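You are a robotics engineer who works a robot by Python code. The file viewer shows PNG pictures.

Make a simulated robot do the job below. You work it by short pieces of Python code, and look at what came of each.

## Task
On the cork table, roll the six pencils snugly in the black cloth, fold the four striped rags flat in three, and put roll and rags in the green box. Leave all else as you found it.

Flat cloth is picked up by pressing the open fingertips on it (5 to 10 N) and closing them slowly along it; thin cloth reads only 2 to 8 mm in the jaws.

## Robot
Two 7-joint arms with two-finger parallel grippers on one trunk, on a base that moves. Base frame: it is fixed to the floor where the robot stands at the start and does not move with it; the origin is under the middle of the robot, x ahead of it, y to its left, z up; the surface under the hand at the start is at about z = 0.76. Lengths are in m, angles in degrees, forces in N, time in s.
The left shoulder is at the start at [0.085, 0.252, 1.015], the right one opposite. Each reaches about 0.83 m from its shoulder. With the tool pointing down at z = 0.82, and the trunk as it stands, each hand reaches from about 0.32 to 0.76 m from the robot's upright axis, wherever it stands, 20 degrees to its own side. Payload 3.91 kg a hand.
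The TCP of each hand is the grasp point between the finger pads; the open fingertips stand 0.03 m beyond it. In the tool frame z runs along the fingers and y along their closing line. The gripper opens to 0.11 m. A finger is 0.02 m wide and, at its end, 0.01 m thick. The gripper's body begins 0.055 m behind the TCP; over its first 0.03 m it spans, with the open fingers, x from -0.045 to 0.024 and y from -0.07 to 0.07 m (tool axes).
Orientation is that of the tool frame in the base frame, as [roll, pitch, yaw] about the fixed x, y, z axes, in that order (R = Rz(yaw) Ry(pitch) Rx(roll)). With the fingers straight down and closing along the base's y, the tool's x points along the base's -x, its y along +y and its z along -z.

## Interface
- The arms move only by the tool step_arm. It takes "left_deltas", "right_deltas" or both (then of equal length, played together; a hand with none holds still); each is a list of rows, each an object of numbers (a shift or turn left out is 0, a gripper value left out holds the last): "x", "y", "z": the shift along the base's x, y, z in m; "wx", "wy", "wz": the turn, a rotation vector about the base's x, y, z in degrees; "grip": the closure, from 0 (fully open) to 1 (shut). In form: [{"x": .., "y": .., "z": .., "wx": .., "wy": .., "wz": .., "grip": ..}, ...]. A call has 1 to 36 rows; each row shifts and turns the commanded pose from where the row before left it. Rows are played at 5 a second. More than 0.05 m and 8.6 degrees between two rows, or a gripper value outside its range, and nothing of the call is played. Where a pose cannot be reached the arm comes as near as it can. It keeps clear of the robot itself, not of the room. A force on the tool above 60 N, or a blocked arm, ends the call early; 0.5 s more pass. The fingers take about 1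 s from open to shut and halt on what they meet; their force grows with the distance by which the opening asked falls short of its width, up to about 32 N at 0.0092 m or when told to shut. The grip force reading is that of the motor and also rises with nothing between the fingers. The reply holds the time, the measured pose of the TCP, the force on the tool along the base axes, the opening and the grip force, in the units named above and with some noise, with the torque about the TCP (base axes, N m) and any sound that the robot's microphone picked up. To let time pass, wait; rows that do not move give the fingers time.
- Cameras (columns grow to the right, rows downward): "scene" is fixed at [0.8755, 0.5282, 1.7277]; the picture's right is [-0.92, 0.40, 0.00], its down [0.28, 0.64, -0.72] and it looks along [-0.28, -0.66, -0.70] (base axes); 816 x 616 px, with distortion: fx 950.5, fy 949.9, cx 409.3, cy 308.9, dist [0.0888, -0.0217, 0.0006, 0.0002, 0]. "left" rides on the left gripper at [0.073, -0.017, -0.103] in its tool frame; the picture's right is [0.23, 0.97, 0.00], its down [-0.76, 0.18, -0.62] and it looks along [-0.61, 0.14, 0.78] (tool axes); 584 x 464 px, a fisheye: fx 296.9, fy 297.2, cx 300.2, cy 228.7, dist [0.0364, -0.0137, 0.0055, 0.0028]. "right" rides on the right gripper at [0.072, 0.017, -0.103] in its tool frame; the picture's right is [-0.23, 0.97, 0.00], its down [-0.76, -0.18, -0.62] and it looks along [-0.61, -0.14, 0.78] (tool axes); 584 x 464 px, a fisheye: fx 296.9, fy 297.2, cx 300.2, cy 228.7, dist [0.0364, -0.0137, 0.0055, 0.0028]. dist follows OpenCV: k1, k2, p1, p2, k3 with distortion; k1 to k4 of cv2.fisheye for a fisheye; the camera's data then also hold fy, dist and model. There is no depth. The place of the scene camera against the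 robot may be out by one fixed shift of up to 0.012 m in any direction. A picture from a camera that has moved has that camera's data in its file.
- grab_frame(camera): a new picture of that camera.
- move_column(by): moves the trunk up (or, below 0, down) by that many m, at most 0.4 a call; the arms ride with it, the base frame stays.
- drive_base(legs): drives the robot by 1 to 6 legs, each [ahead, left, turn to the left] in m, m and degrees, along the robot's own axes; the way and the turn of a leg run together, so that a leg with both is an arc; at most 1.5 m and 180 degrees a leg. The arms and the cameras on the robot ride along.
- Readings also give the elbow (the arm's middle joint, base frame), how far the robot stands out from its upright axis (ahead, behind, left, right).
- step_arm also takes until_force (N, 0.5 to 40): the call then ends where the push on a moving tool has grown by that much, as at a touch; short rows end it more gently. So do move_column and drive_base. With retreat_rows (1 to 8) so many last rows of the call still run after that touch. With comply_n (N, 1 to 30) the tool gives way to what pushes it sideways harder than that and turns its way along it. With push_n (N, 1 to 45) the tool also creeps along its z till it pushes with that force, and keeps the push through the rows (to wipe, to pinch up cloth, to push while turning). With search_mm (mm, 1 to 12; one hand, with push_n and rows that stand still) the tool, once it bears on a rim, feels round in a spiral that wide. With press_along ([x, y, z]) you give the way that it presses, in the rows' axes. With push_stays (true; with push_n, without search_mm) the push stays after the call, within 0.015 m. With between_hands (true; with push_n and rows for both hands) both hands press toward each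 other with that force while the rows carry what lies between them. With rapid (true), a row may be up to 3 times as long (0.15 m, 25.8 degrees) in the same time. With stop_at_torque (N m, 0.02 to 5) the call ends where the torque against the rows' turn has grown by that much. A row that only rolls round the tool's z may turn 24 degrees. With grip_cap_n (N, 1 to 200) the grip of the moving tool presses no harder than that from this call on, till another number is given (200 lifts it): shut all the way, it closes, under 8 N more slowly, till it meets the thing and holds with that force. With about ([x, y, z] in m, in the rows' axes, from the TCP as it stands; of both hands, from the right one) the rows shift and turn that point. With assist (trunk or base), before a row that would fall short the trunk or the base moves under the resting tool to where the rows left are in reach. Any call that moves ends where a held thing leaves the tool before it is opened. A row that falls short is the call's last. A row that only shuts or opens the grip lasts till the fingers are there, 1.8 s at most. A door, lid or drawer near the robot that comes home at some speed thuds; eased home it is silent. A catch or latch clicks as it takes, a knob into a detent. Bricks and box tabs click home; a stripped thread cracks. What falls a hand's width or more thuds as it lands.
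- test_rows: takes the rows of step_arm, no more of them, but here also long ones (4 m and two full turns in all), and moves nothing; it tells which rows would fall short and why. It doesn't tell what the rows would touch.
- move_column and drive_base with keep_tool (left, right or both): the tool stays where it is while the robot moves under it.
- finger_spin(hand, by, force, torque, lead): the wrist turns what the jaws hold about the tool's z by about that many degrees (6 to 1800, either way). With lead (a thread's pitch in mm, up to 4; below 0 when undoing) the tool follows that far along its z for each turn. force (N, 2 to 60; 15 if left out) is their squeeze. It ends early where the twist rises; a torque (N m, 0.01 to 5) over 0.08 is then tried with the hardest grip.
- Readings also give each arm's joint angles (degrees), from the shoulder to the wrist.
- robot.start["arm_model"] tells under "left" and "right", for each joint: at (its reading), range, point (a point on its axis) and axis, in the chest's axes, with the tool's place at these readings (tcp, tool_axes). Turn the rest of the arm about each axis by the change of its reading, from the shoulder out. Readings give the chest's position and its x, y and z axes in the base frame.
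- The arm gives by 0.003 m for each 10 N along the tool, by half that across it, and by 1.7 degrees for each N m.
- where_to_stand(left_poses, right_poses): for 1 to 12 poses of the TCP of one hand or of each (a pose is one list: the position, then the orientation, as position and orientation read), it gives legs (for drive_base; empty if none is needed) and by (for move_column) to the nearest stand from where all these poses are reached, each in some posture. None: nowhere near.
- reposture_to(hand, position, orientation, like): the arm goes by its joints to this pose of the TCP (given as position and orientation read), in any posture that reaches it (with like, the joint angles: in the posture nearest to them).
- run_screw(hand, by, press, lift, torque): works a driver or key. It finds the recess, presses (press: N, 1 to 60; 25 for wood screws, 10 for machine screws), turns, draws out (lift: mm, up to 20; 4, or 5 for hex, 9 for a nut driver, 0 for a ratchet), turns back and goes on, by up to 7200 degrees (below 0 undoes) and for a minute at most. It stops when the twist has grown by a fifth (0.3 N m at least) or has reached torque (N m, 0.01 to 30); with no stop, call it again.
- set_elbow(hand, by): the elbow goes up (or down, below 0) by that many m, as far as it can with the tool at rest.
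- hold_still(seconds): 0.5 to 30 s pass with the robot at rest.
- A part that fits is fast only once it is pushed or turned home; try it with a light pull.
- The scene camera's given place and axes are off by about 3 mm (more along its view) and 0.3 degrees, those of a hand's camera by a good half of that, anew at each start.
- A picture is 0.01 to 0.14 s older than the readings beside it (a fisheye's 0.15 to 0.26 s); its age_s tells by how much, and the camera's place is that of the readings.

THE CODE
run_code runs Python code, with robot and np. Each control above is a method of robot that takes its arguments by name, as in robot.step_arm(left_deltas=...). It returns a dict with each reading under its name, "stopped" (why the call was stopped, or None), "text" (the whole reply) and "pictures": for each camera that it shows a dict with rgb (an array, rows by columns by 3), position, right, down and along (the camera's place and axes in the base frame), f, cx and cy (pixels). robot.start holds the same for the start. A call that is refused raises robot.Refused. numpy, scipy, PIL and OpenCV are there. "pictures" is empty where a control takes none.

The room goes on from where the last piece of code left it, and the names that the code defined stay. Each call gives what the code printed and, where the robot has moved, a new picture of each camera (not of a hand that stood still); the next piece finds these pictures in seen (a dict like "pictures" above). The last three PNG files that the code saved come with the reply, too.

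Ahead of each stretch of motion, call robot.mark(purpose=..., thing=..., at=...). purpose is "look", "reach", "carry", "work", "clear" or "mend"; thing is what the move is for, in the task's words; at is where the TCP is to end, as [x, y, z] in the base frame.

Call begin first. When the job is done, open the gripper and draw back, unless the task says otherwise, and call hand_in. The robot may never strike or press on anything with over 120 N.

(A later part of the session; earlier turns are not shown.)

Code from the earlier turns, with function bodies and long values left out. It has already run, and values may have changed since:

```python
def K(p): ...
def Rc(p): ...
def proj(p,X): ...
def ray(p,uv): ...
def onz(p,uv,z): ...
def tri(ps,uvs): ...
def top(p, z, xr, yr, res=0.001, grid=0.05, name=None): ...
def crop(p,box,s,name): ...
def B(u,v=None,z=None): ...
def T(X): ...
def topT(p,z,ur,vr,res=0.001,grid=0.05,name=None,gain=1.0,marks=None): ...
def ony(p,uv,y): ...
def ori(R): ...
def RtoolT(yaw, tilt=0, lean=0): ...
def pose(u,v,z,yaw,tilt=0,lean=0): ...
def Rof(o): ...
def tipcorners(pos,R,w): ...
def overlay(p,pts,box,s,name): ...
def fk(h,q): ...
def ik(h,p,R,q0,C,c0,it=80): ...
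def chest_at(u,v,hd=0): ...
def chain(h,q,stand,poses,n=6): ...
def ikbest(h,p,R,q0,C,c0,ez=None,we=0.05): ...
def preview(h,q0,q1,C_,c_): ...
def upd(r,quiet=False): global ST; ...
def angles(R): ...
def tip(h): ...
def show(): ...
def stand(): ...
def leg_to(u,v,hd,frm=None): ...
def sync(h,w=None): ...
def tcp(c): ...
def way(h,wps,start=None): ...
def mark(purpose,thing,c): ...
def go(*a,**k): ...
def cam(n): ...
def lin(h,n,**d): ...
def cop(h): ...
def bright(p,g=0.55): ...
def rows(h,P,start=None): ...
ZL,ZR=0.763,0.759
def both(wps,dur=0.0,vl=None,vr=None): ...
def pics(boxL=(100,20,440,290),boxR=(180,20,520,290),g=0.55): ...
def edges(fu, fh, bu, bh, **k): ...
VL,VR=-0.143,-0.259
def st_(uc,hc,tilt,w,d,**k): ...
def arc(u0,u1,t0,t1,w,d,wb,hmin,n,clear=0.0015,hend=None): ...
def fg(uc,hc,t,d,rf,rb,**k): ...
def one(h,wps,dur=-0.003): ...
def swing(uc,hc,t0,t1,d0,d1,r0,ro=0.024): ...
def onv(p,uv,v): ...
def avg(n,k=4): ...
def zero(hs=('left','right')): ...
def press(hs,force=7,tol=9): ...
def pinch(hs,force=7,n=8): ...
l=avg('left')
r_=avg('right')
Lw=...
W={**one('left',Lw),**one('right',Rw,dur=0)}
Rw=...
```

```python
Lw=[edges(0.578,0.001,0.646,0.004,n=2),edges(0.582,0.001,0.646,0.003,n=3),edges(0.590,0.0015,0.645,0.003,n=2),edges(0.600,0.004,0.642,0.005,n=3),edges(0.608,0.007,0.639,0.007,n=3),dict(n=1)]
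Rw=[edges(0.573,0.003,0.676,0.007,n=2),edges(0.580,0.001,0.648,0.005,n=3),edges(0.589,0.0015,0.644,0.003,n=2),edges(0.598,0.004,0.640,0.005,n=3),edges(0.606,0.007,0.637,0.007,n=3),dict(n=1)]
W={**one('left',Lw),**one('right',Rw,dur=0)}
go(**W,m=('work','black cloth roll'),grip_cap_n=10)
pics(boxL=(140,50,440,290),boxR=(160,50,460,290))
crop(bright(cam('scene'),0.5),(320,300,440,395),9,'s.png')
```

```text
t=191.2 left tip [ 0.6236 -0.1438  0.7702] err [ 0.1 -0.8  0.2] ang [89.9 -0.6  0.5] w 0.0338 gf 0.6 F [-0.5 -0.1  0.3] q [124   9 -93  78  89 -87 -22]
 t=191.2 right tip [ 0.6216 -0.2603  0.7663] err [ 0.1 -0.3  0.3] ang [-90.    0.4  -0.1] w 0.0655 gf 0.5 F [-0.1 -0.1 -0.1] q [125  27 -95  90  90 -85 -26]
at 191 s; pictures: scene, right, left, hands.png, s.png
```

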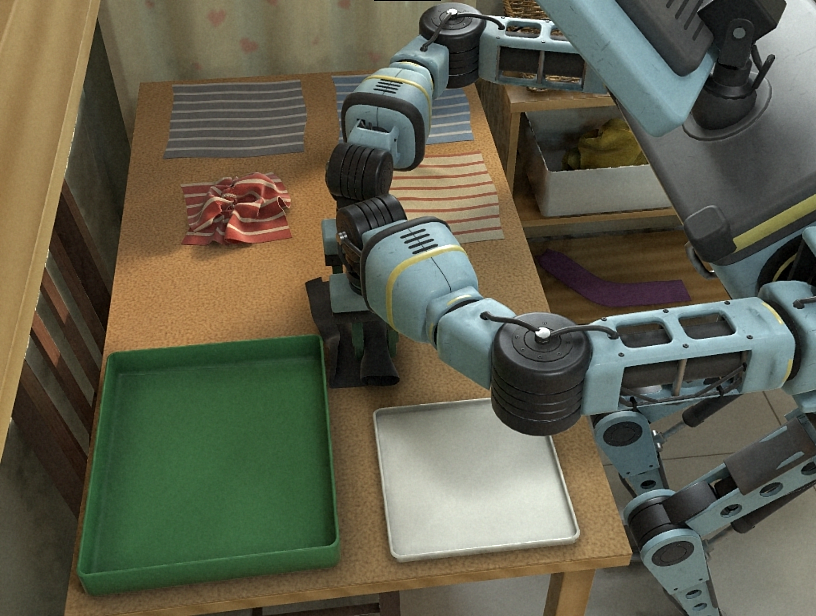

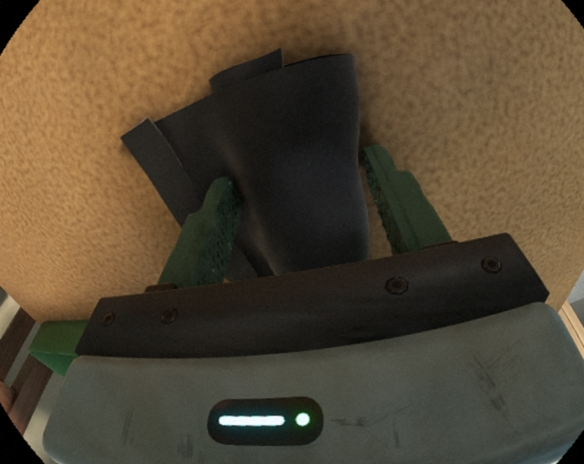

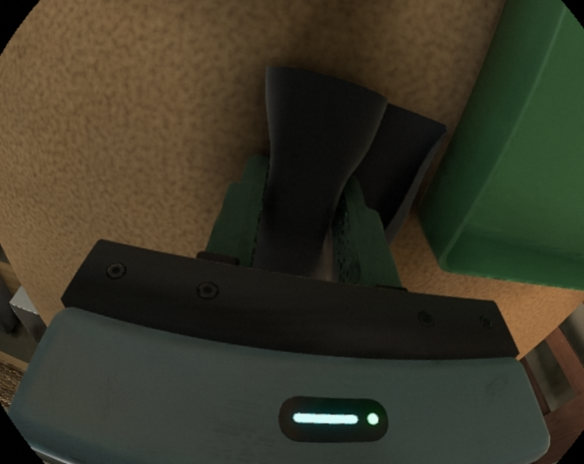

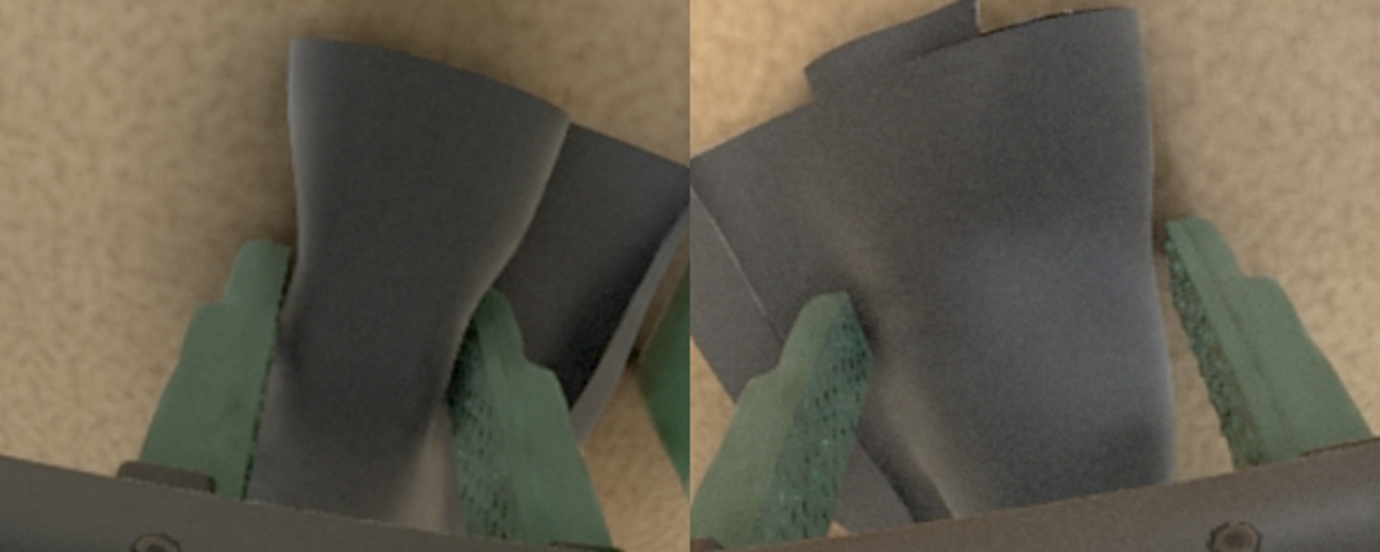

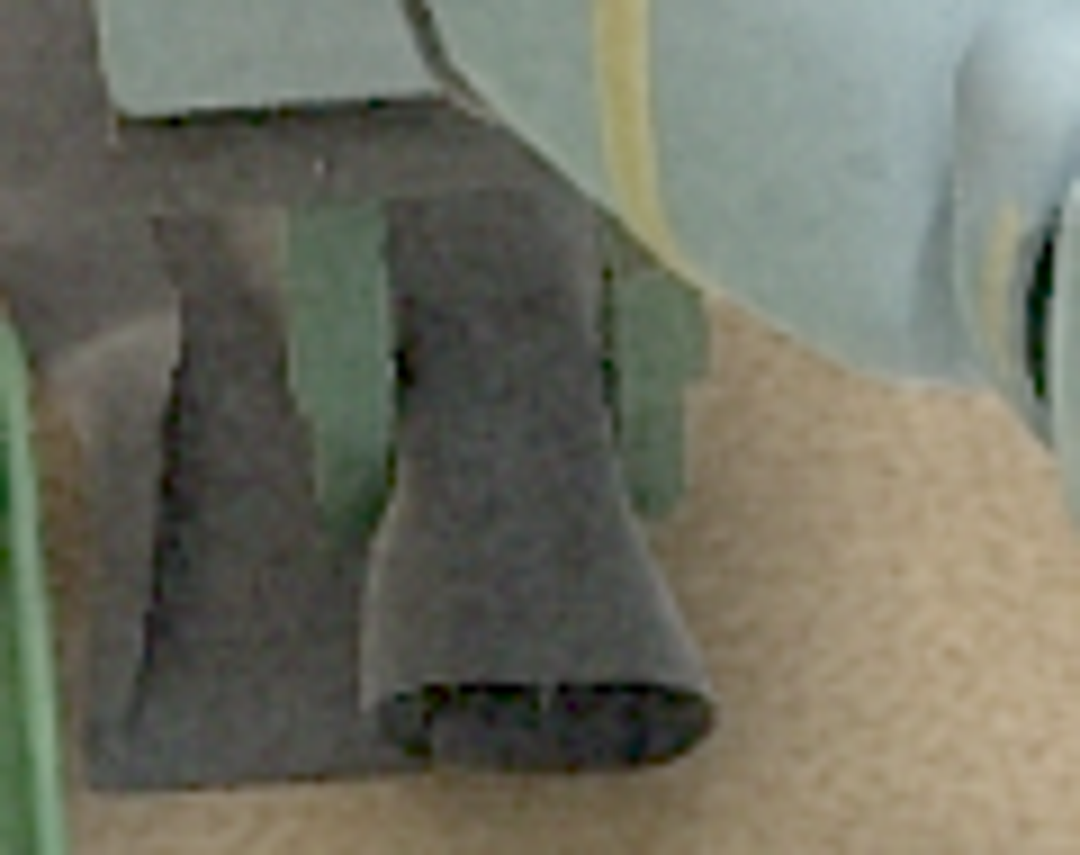

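```python
r=robot.grab_frame(camera='right'); print([k for k in r.keys()])
Rw=[dict(u=0.620,h=0.003,w=0.052,n=2),dict(u=0.6215,h=0.003,w=0.040,n=2),dict(u=0.6215,h=0.0055,w=0.031,n=3),dict(n=1)]
Lw=[dict(n=4),dict(w=0.030,n=3),dict(n=1)]
W={**one('left',Lw),**one('right',Rw,dur=0)}
go(**W,m=('work','black cloth roll'),grip_cap_n=200)
pics(boxL=(140,30,440,290),boxR=(160,30,460,290))
crop(bright(cam('scene'),0.5),(320,300,440,395),9,'s.png')
```

```text
['stopped', 'text', 'taken', 'pictures']
STOPPED: stopped in row 8 (left hand): the held thing left the tool; the commanded pose is now the measured one
   ['stopped in row 8 (left hand): the held thing left the tool; the commanded pose is now the measured one']
 t=194.2 left tip [ 0.6239 -0.1437  0.7695] err [0. 0. 0.] ang [90.  -0.7  0.5] w 0.0309 gf 0.8 F [-0.4 -0.2  0.6] q [124   9 -93  78  89 -87 -22]
 t=194.2 right tip [ 0.6212 -0.2602  0.7649] err [0. 0. 0.] ang [-89.9   0.4   0.1] w 0.0312 gf 1.9 F [-0.2  0.  -0.1] q [125  27 -95  90  90 -85 -26]
at 195 s; pictures: scene, right, hands.png, s.png
```

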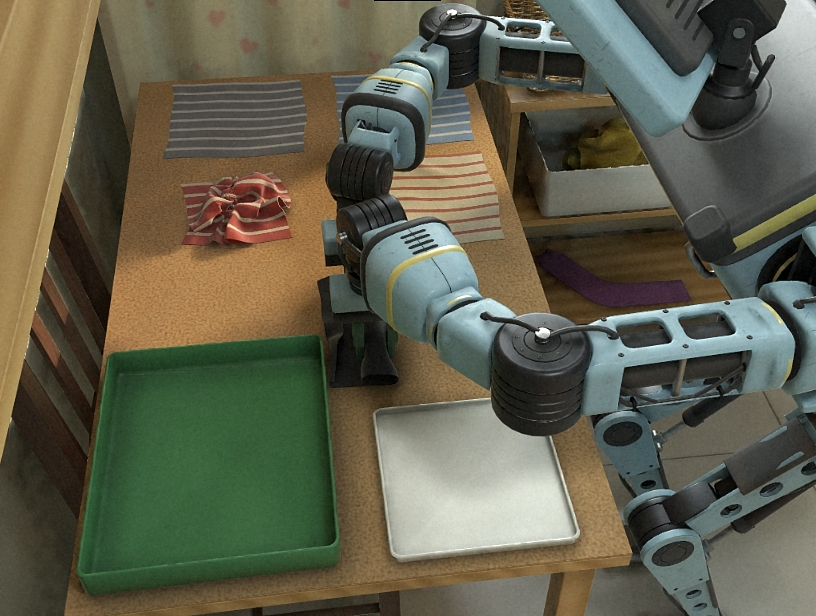

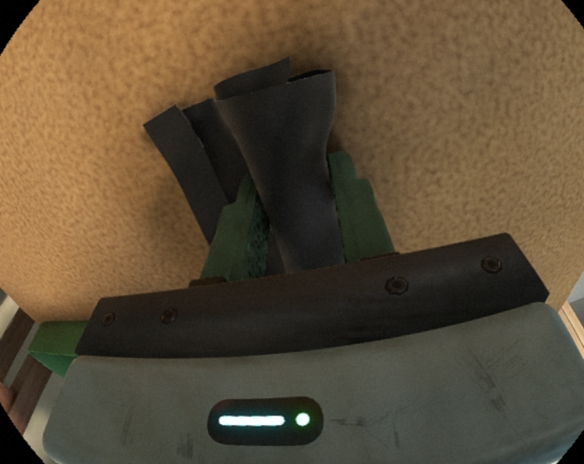

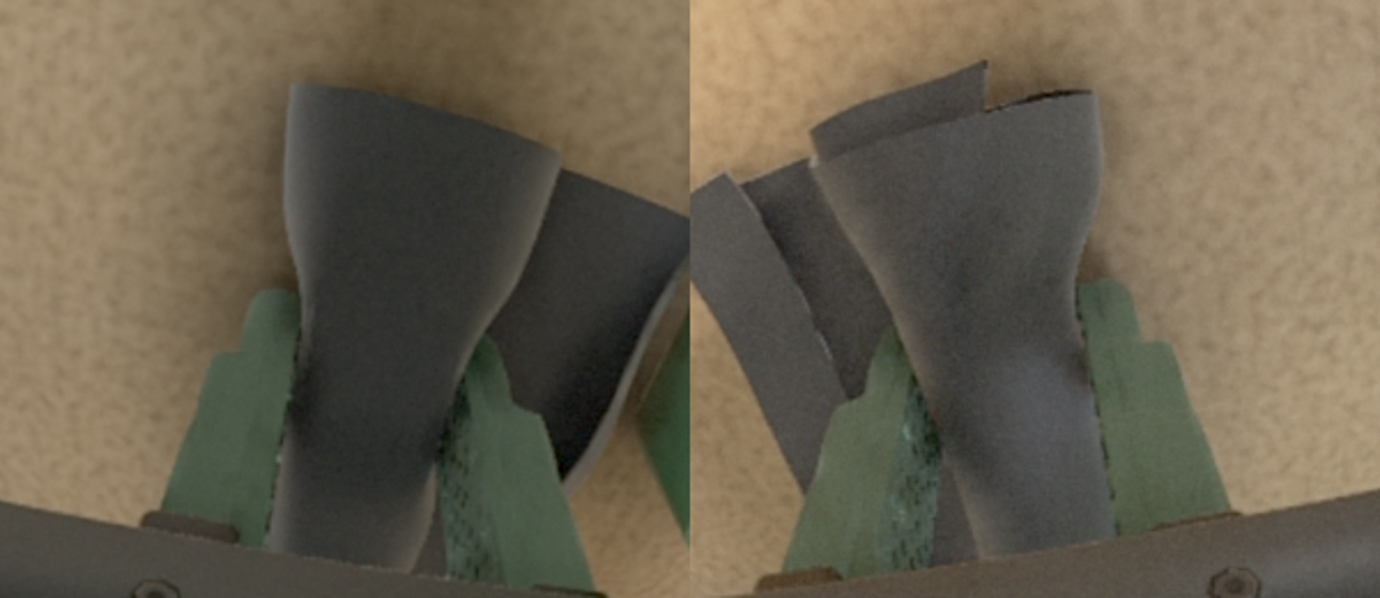

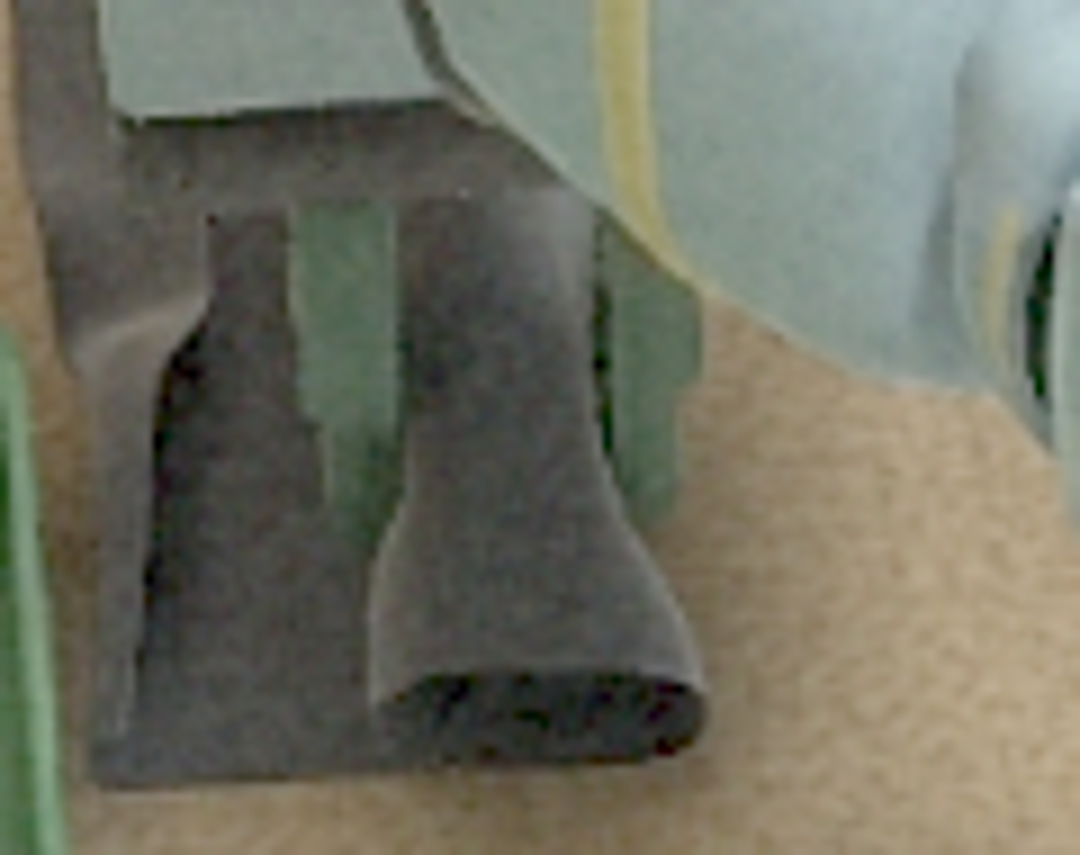

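```python
go(L=[dict(w=0.021,n=1),dict(n=4)],R=[dict(w=0.021,n=1),dict(n=4)],m=('work','black cloth roll'),grip_cap_n=12)
pics(boxL=(140,30,440,290),boxR=(160,30,460,290))
crop(bright(cam('scene'),0.5),(320,300,440,395),9,'s.png')
```

```text
t=196.5 left tip [ 0.6234 -0.1436  0.7704] err [-0.5  0.1  0.9] ang [90.  -0.7  0.5] w 0.0203 gf 1.9 F [-0.8 -0.1  0.7] q [124   9 -93  78  89 -87 -22]
 t=196.5 right tip [ 0.6208 -0.2598  0.7652] err [-0.4  0.4  0.3] ang [-89.9   0.4   0.2] w 0.0213 gf 2.5 F [-0.3  0.6  1.2] q [125  27 -95  90  90 -85 -26]
at 197 s; pictures: scene, right, left, hands.png, s.png
```

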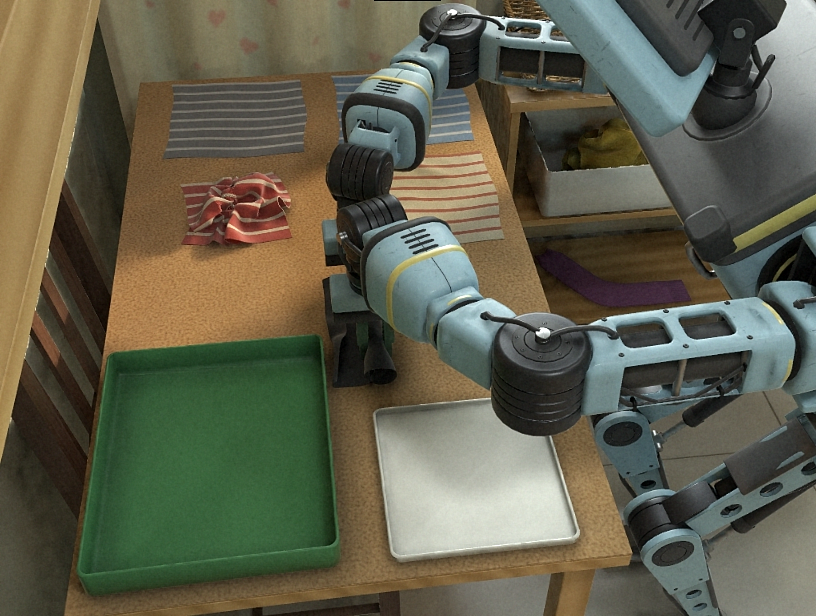

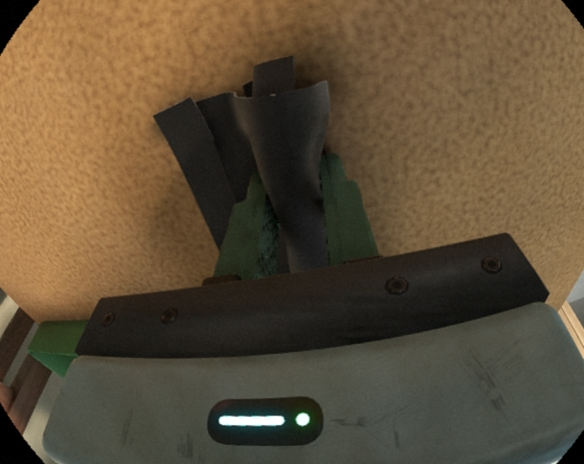

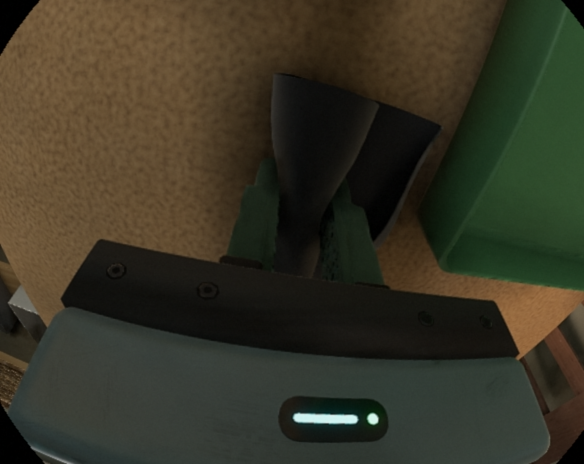

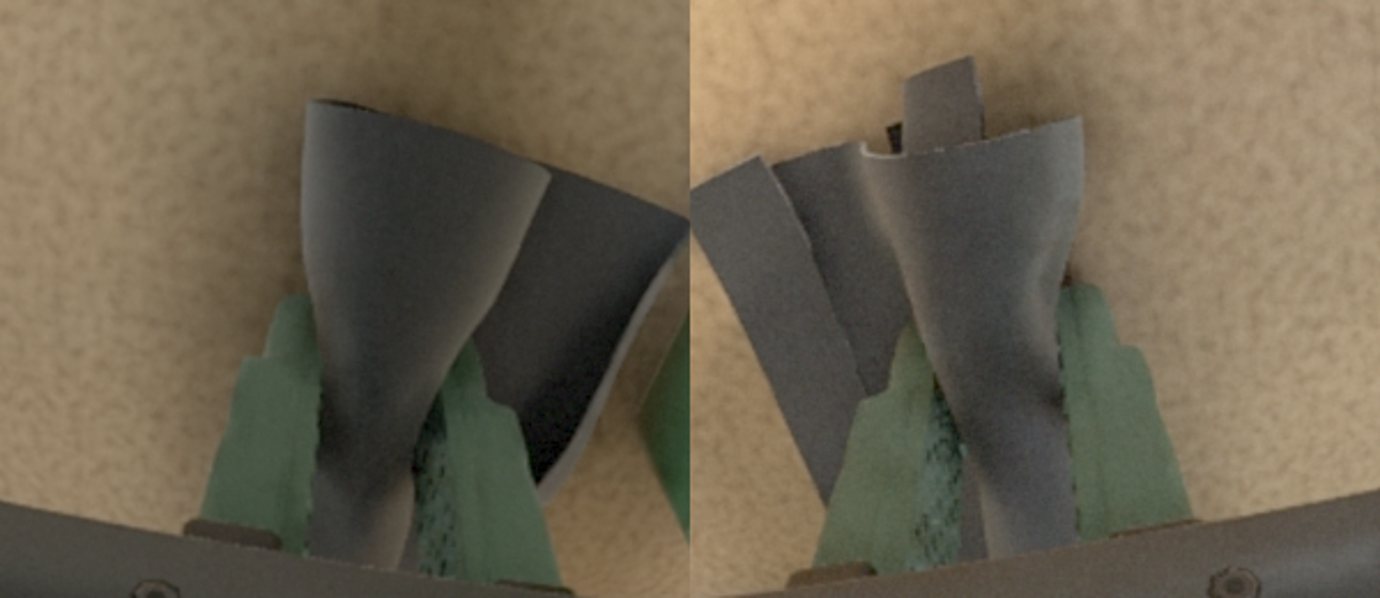

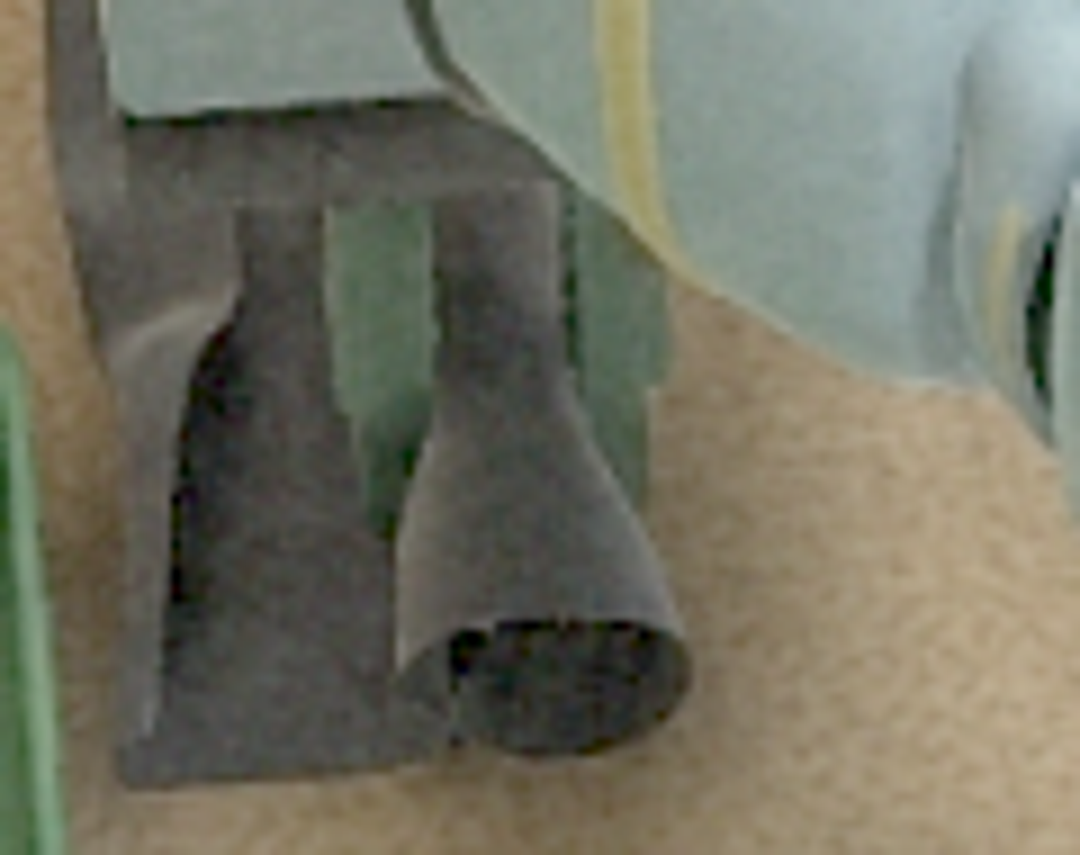

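```python
go(L=[dict(w=0.012,n=1),dict(n=3)],R=[dict(w=0.012,n=1),dict(n=3)],m=('work','black cloth roll'),grip_cap_n=6)
pics(boxL=(140,30,440,290),boxR=(160,30,460,290))
crop(bright(cam('scene'),0.5),(320,300,440,395),9,'s.png')
```

```text
t=198.3 left tip [ 0.6236 -0.1435  0.7702] err [-0.4  0.2  0.7] ang [90.2 -0.7  0.5] w 0.0200 gf 6.0 F [ 1.3 -0.6  1.2] q [124   9 -93  78  89 -87 -22]
 t=198.3 right tip [ 0.6211 -0.2598  0.7658] err [-0.1  0.3  0.9] ang [-89.7   0.4   0.2] w 0.0203 gf 6.2 F [-0.9  0.6  2.9] q [125  27 -95  90  90 -85 -26]
at 199 s; pictures: scene, hands.png, s.png
```

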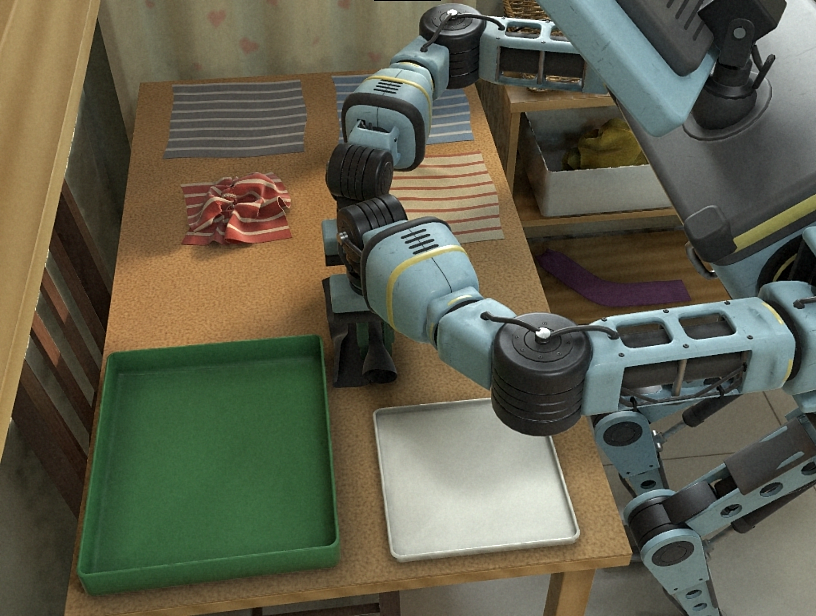

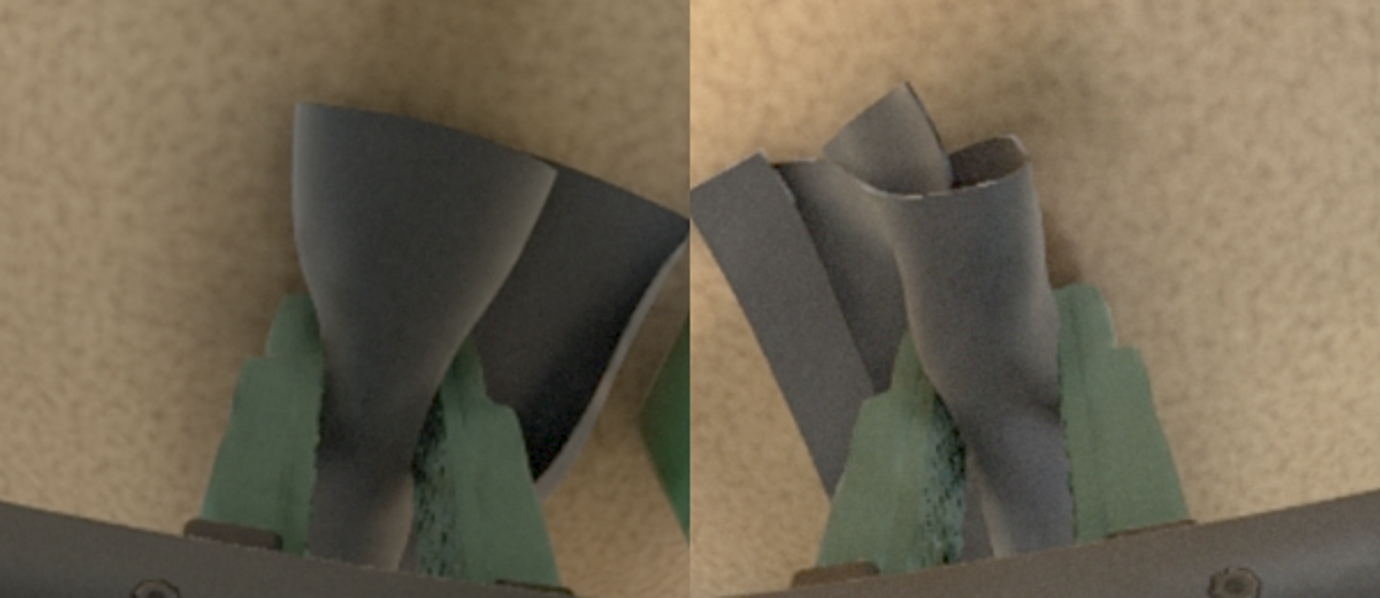

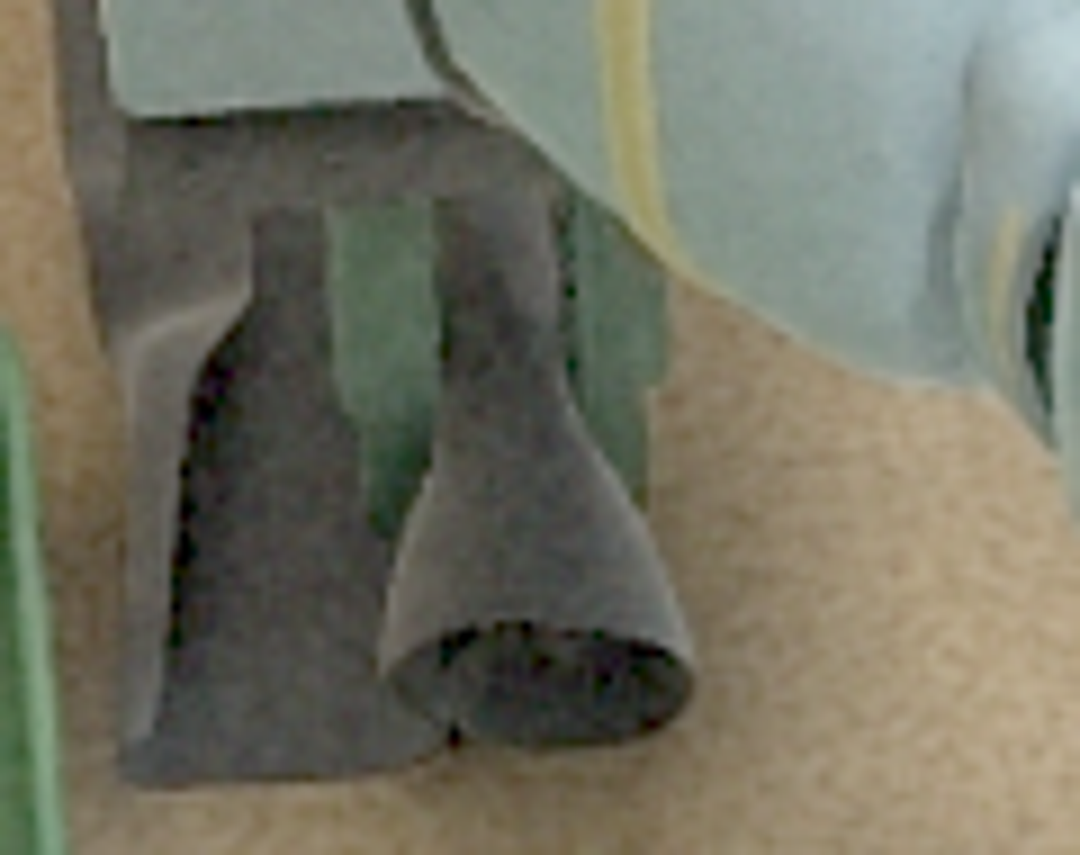

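```python
wp=[st_(0.622,0.034,0,0.012,0.014,n=3),st_(0.612,0.052,-14,0.012,0.014,n=3),st_(0.598,0.056,-44,0.012,0.014,n=4),st_(0.592,0.056,-66,0.012,0.014,n=4)]
W=both(wp,dur=-0.003)
go(**W,test=True)
go(**W,m=('work','black cloth roll'))
pics(boxL=(140,30,440,290),boxR=(160,30,460,290))
crop(bright(cam('scene'),0.5),(330,225,470,395),7,'s.png')
```

```text
every row is in reach
 t=204.7 left tip [ 0.6041 -0.1433  0.8141] err [-0.7  0.4  0.8] ang [ 90.  -66.5   0.5] w 0.0198 gf 5.4 F [-1.1  0.1  0.2] q [ 129    8 -116  120   21  -99   30]
 t=204.7 right tip [ 0.6014 -0.2601  0.81  ] err [-0.4  0.1  0.7] ang [-89.8 -66.3   0.2] w 0.0200 gf 5.5 F [ 1.  -1.2 -0.7] q [ 123   31 -114  133    8  -97   22]
at 205 s; pictures: scene, right, left, hands.png, s.png
```

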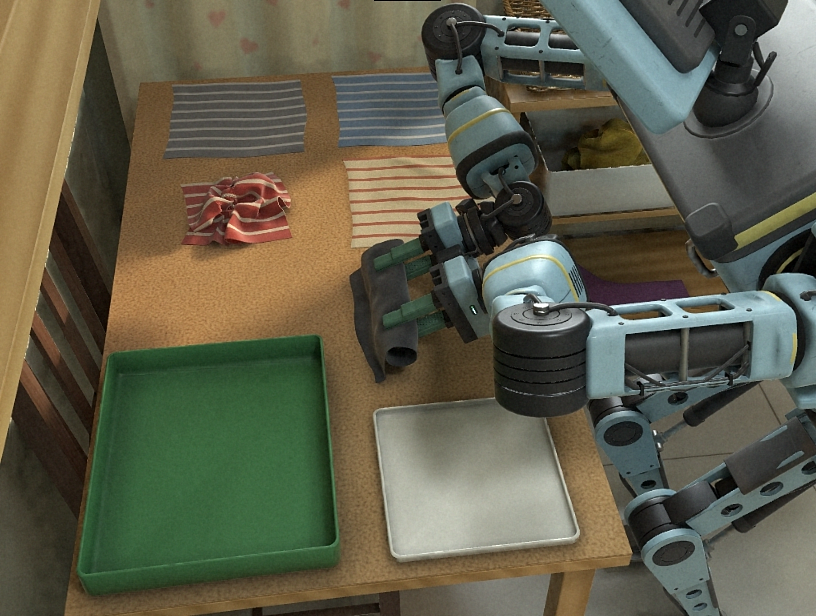

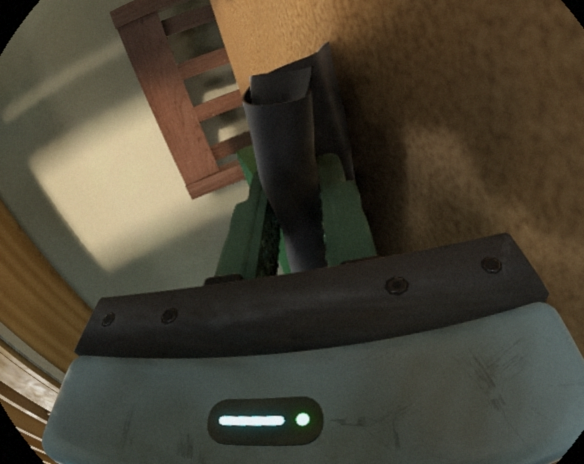

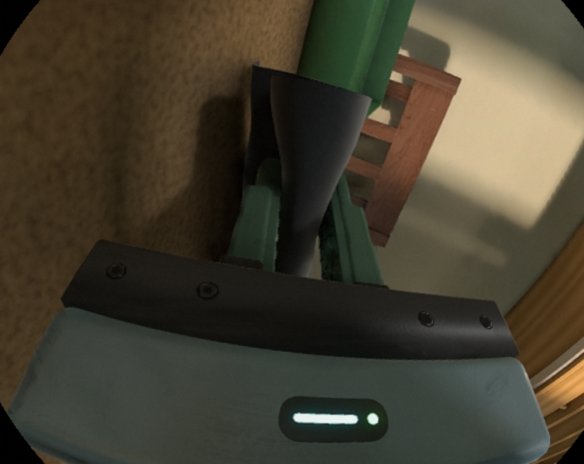

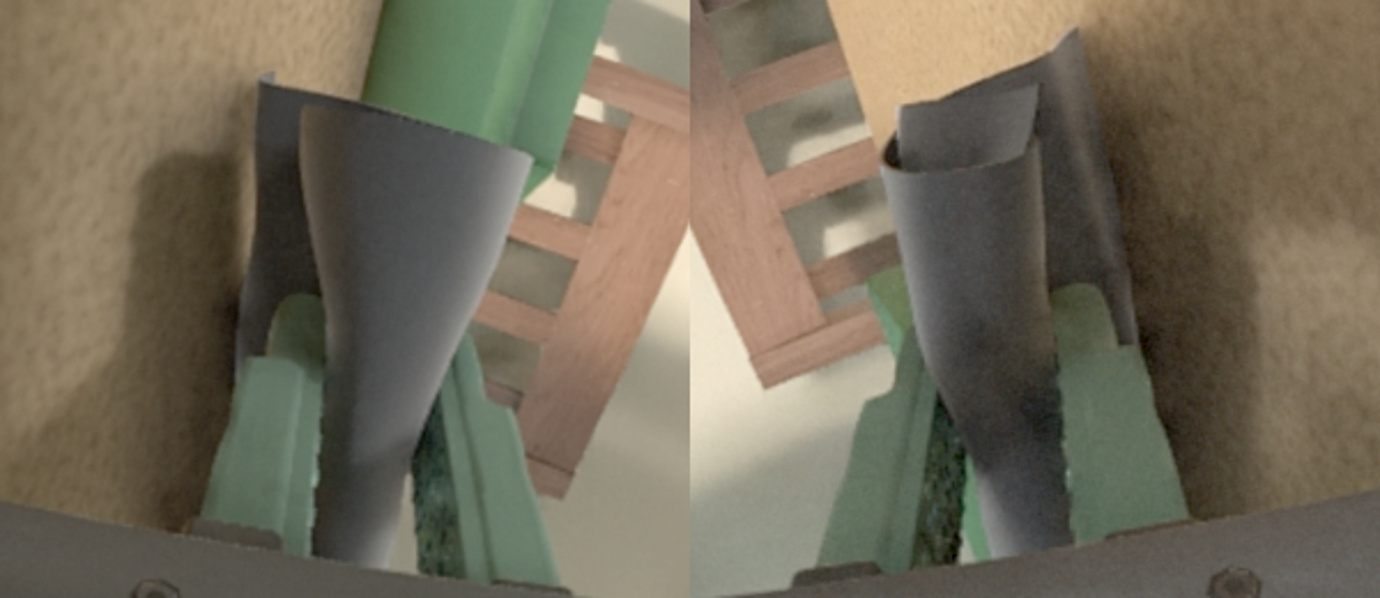

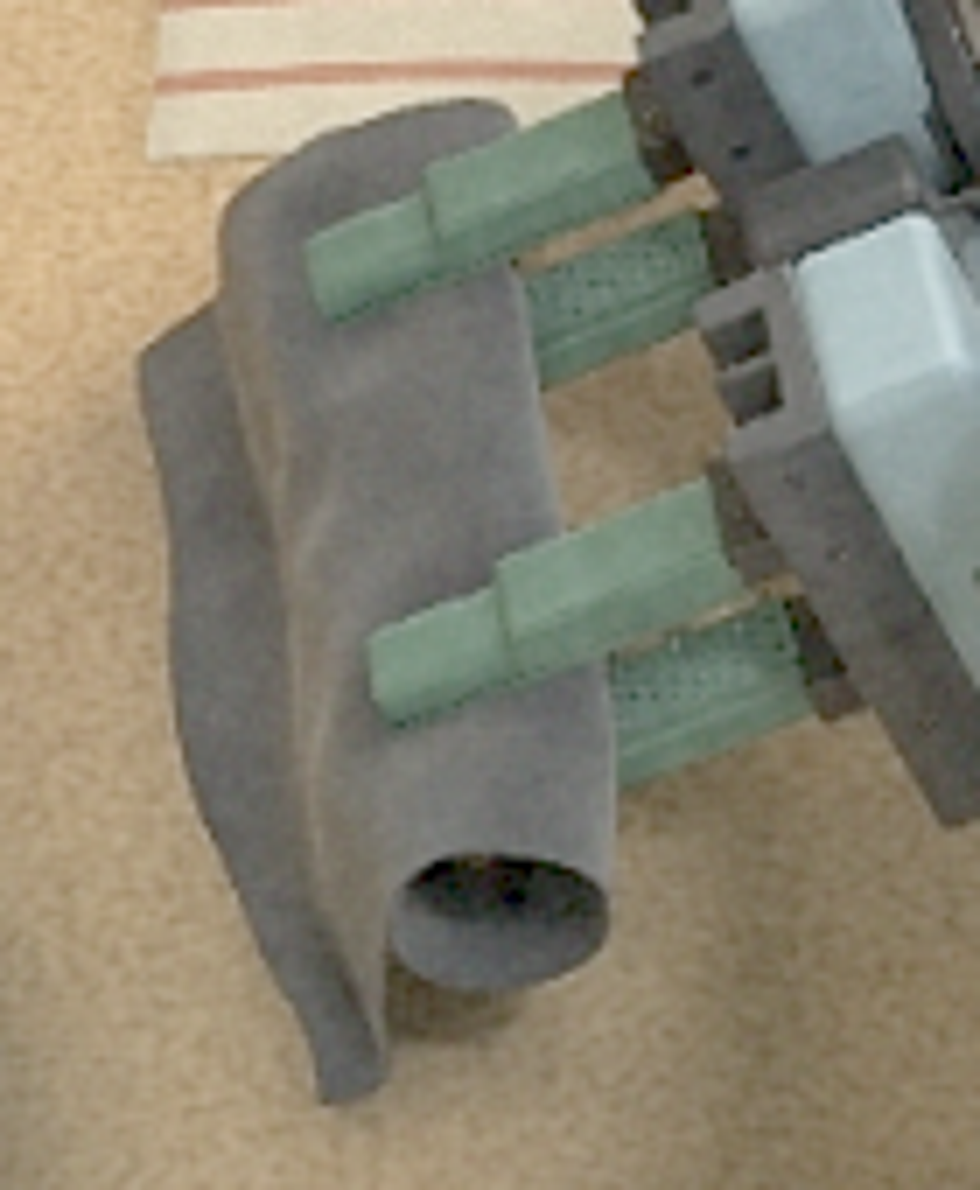

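```python
l=avg('left');r_=avg('right');s_=avg('scene')
def t3(ps,uvs,z0):
    X,e=tri(ps,uvs); X=T(X); return (X-[0,0,z0]).round(4),np.round(e,4)
print('L tail bend',t3([l,s_],[(252,65),(385,378)],ZL)); print('L tail corner',t3([l,s_],[(259,61),(376,382.5)],ZL))
print('R tail corner',t3([r_,s_],[(329,43),(350,276.5)],ZR))
print('L ring',(onv(s_,[(386,355),(417,356),(400,347),(401,366)],-0.085)-[0,0,ZL]).round(3))
print('tail mid',(onv(s_,[(354,312),(371,312),(409,300)],-0.2)-[0,0,ZL]).round(3))
crop(bright(s_,0.5),(340,230,430,390),7,'s.png')
```

```text
L tail bend (array([ 0.6179, -0.0973,  0.0067]), array([0.0024, 0.0024]))
L tail corner (array([ 0.6306, -0.0956,  0.0027]), array([0.0016, 0.0016]))
R tail corner (array([ 0.6456, -0.319 , -0.0013]), array([0.0022, 0.0022]))
L ring [[ 0.618 -0.085  0.068]
 [ 0.577 -0.085  0.061]
 [ 0.599 -0.085  0.081]
 [ 0.598 -0.085  0.045]]
tail mid [[ 0.65  -0.2    0.038]
 [ 0.626 -0.2    0.035]
 [ 0.573 -0.2    0.052]]
at 205 s; pictures: s.png
```

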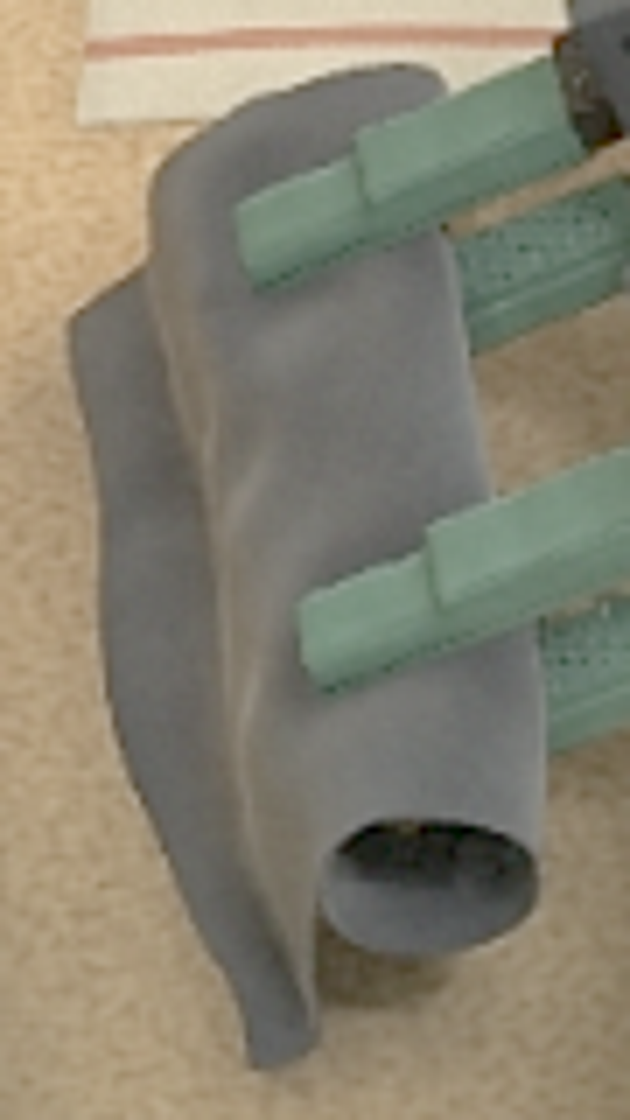

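```python
wp=[st_(0.575,0.078,-56,0.012,0.014,n=3),st_(0.552,0.078,-48,0.012,0.014,n=3),st_(0.575,0.063,-52,0.012,0.014,n=3),st_(0.608,0.046,-55,0.012,0.014,n=4),st_(0.634,0.028,-55,0.012,0.014,n=4)]
W=both(wp,dur=-0.003)
go(**W,test=True)
go(**W,m=('work','black cloth roll'))
pics(boxL=(140,30,440,290),boxR=(160,30,460,290))
crop(bright(avg('scene'),0.5),(320,235,460,395),7,'s.png')
```

```text
every row is in reach
 t=208.6 left tip [ 0.6447 -0.1433  0.7833] err [-0.7  0.4  0.3] ang [ 89.8 -55.7   0.2] w 0.0198 gf 4.6 F [-0.5 -0.5 -0.3] q [ 128   11 -112  111   30  -85   22]
 t=208.6 right tip [ 0.6425 -0.2597  0.7793] err [-0.   0.5  0.3] ang [-89.5 -55.    0.4] w 0.0200 gf 5.4 F [-0.2 -0.7 -0.2] q [ 123   33 -109  123   22  -83   14]
at 209 s; pictures: scene, right, left, hands.png, s.png
```

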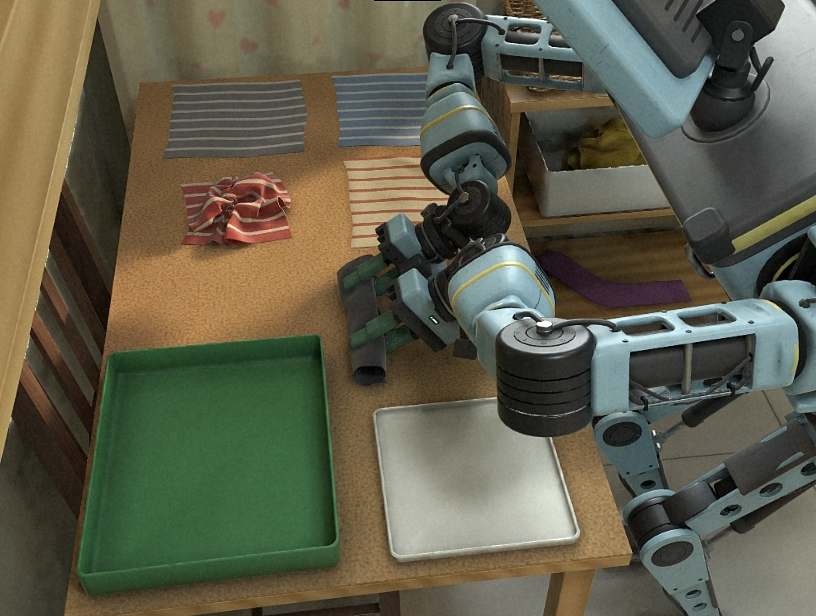

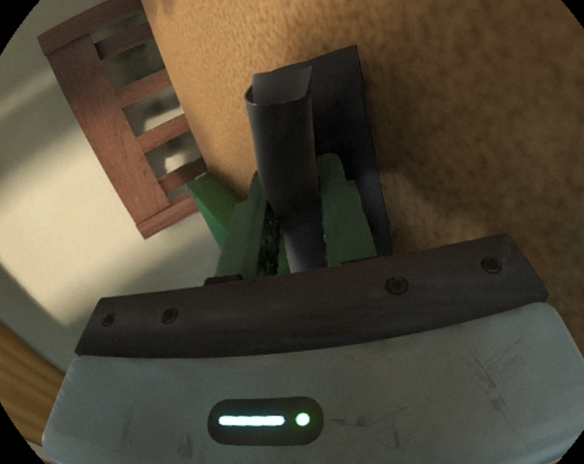

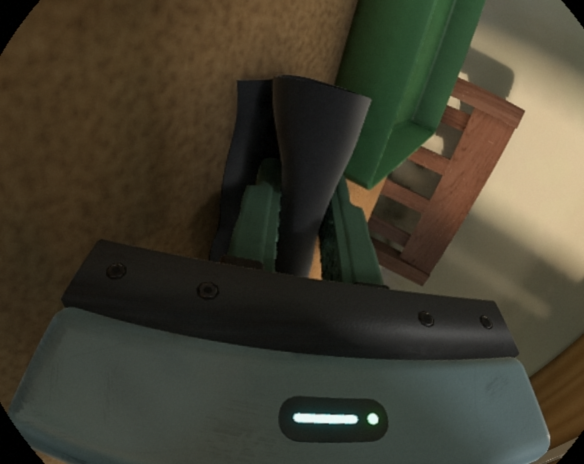

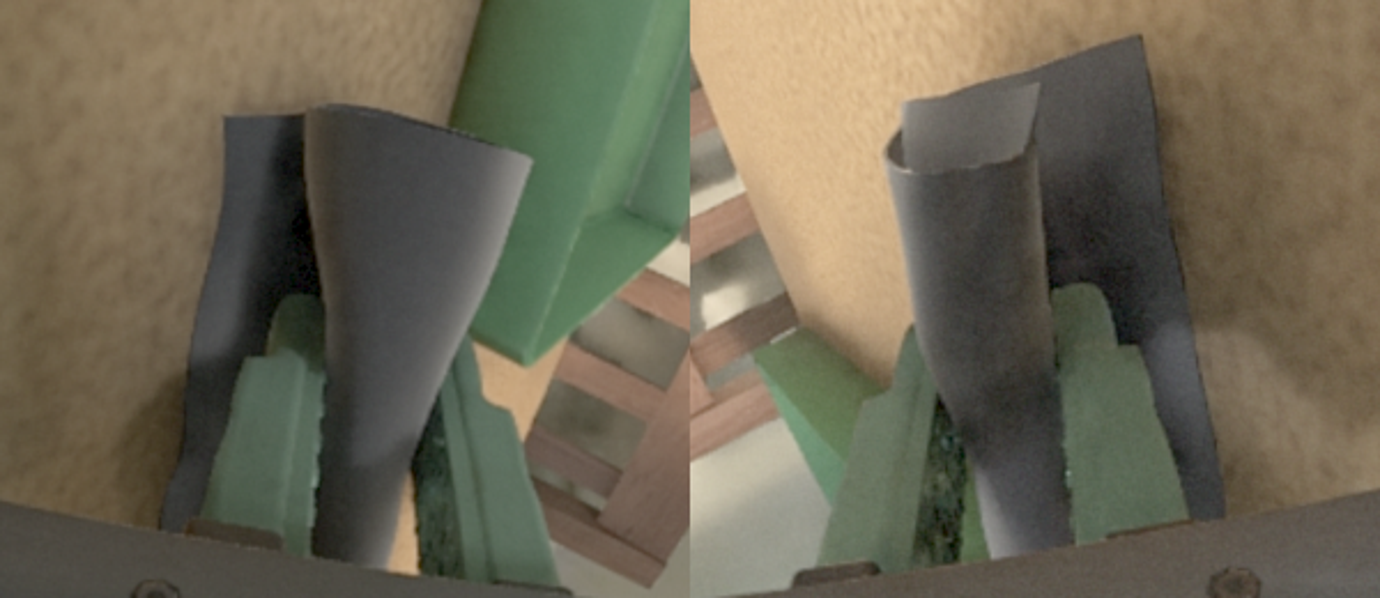

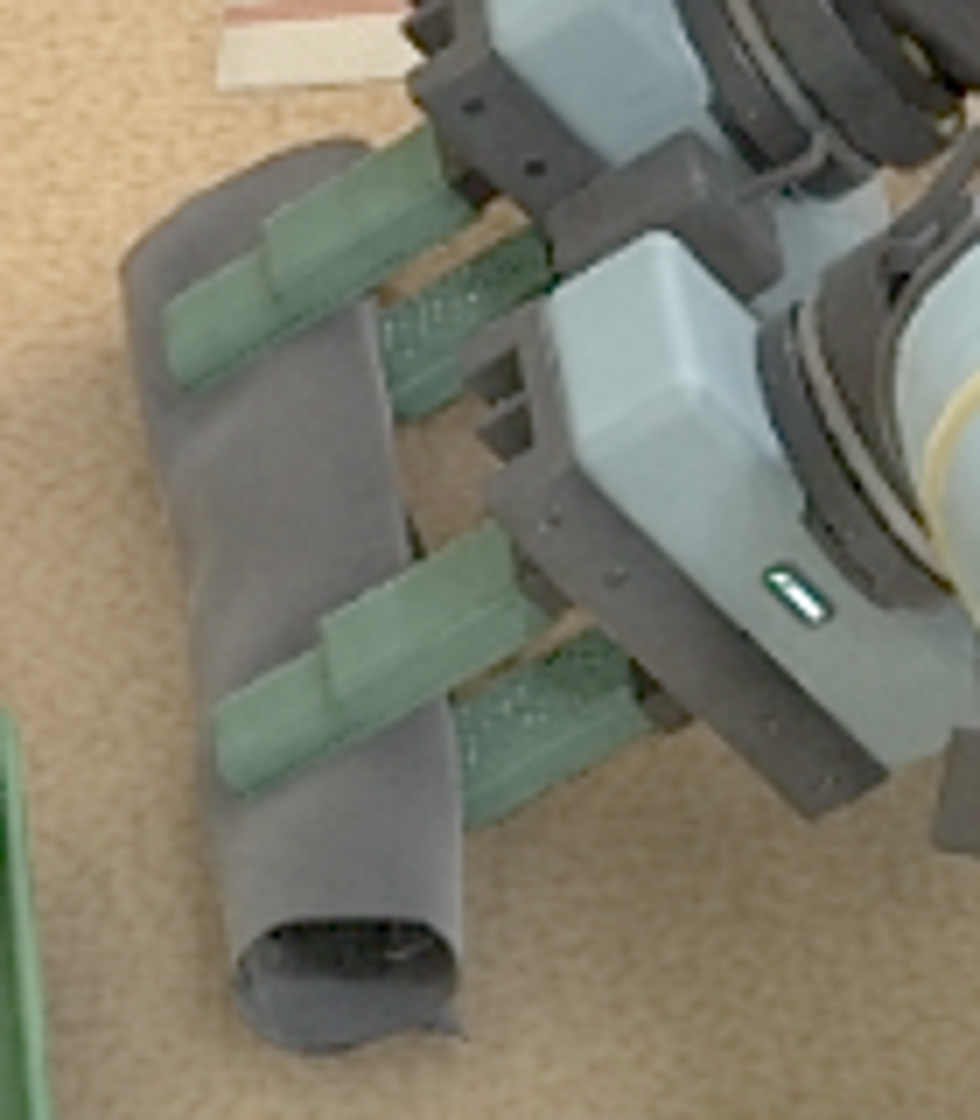

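```python
uc,hc=0.633,0.0285
Rw=[fg(uc,hc,-55,0.013,0.012,0.018,n=2),fg(uc,hc,-48,-0.010,0.016,0.022,n=3),fg(uc,hc,-36,-0.030,0.022,0.026,n=3),fg(uc,hc,-8,-0.028,0.032,0.029,n=4),fg(uc,hc,18,-0.012,0.032,0.027,n=4),fg(uc,hc,18,0.012,0.030,0.026,n=3)]
W=one('right',Rw)
go(**W,test=True)
go(**W,m=('work','black cloth roll'),grip_cap_n=200)
show()
pics(boxL=(140,30,440,290),boxR=(160,30,460,290))
crop(bright(avg('scene'),0.5),(300,235,440,395),7,'s.png')
```

```text
every row is in reach
 t=212.8 right tip [ 0.6245 -0.2595  0.7763] err [ 0.2  0.7 -0.5] ang [-89.9  17.9   0.5] w 0.0572 gf 0.1 F [-0.1  0.2  0.5] q [124  19 -93  70 104 -97 -39]
 t=212.8 left tip [ 0.6447 -0.1429  0.783 ] ang [ 89.8 -55.6   0.4] w 0.0198 gf 5.1 F [-0.9 -0.5 -1.1] q [ 128   11 -113  110   30  -85   22] el [0.48 0.14 1.02]
 t=212.8 right tip [ 0.6245 -0.2595  0.7763] ang [-89.9  17.9   0.5] w 0.0572 gf 0.1 F [-0.1  0.2  0.5] q [124  19 -93  70 104 -97 -39] el [ 0.48 -0.48  1.01]
at 213 s; pictures: scene, right, hands.png, s.png
```

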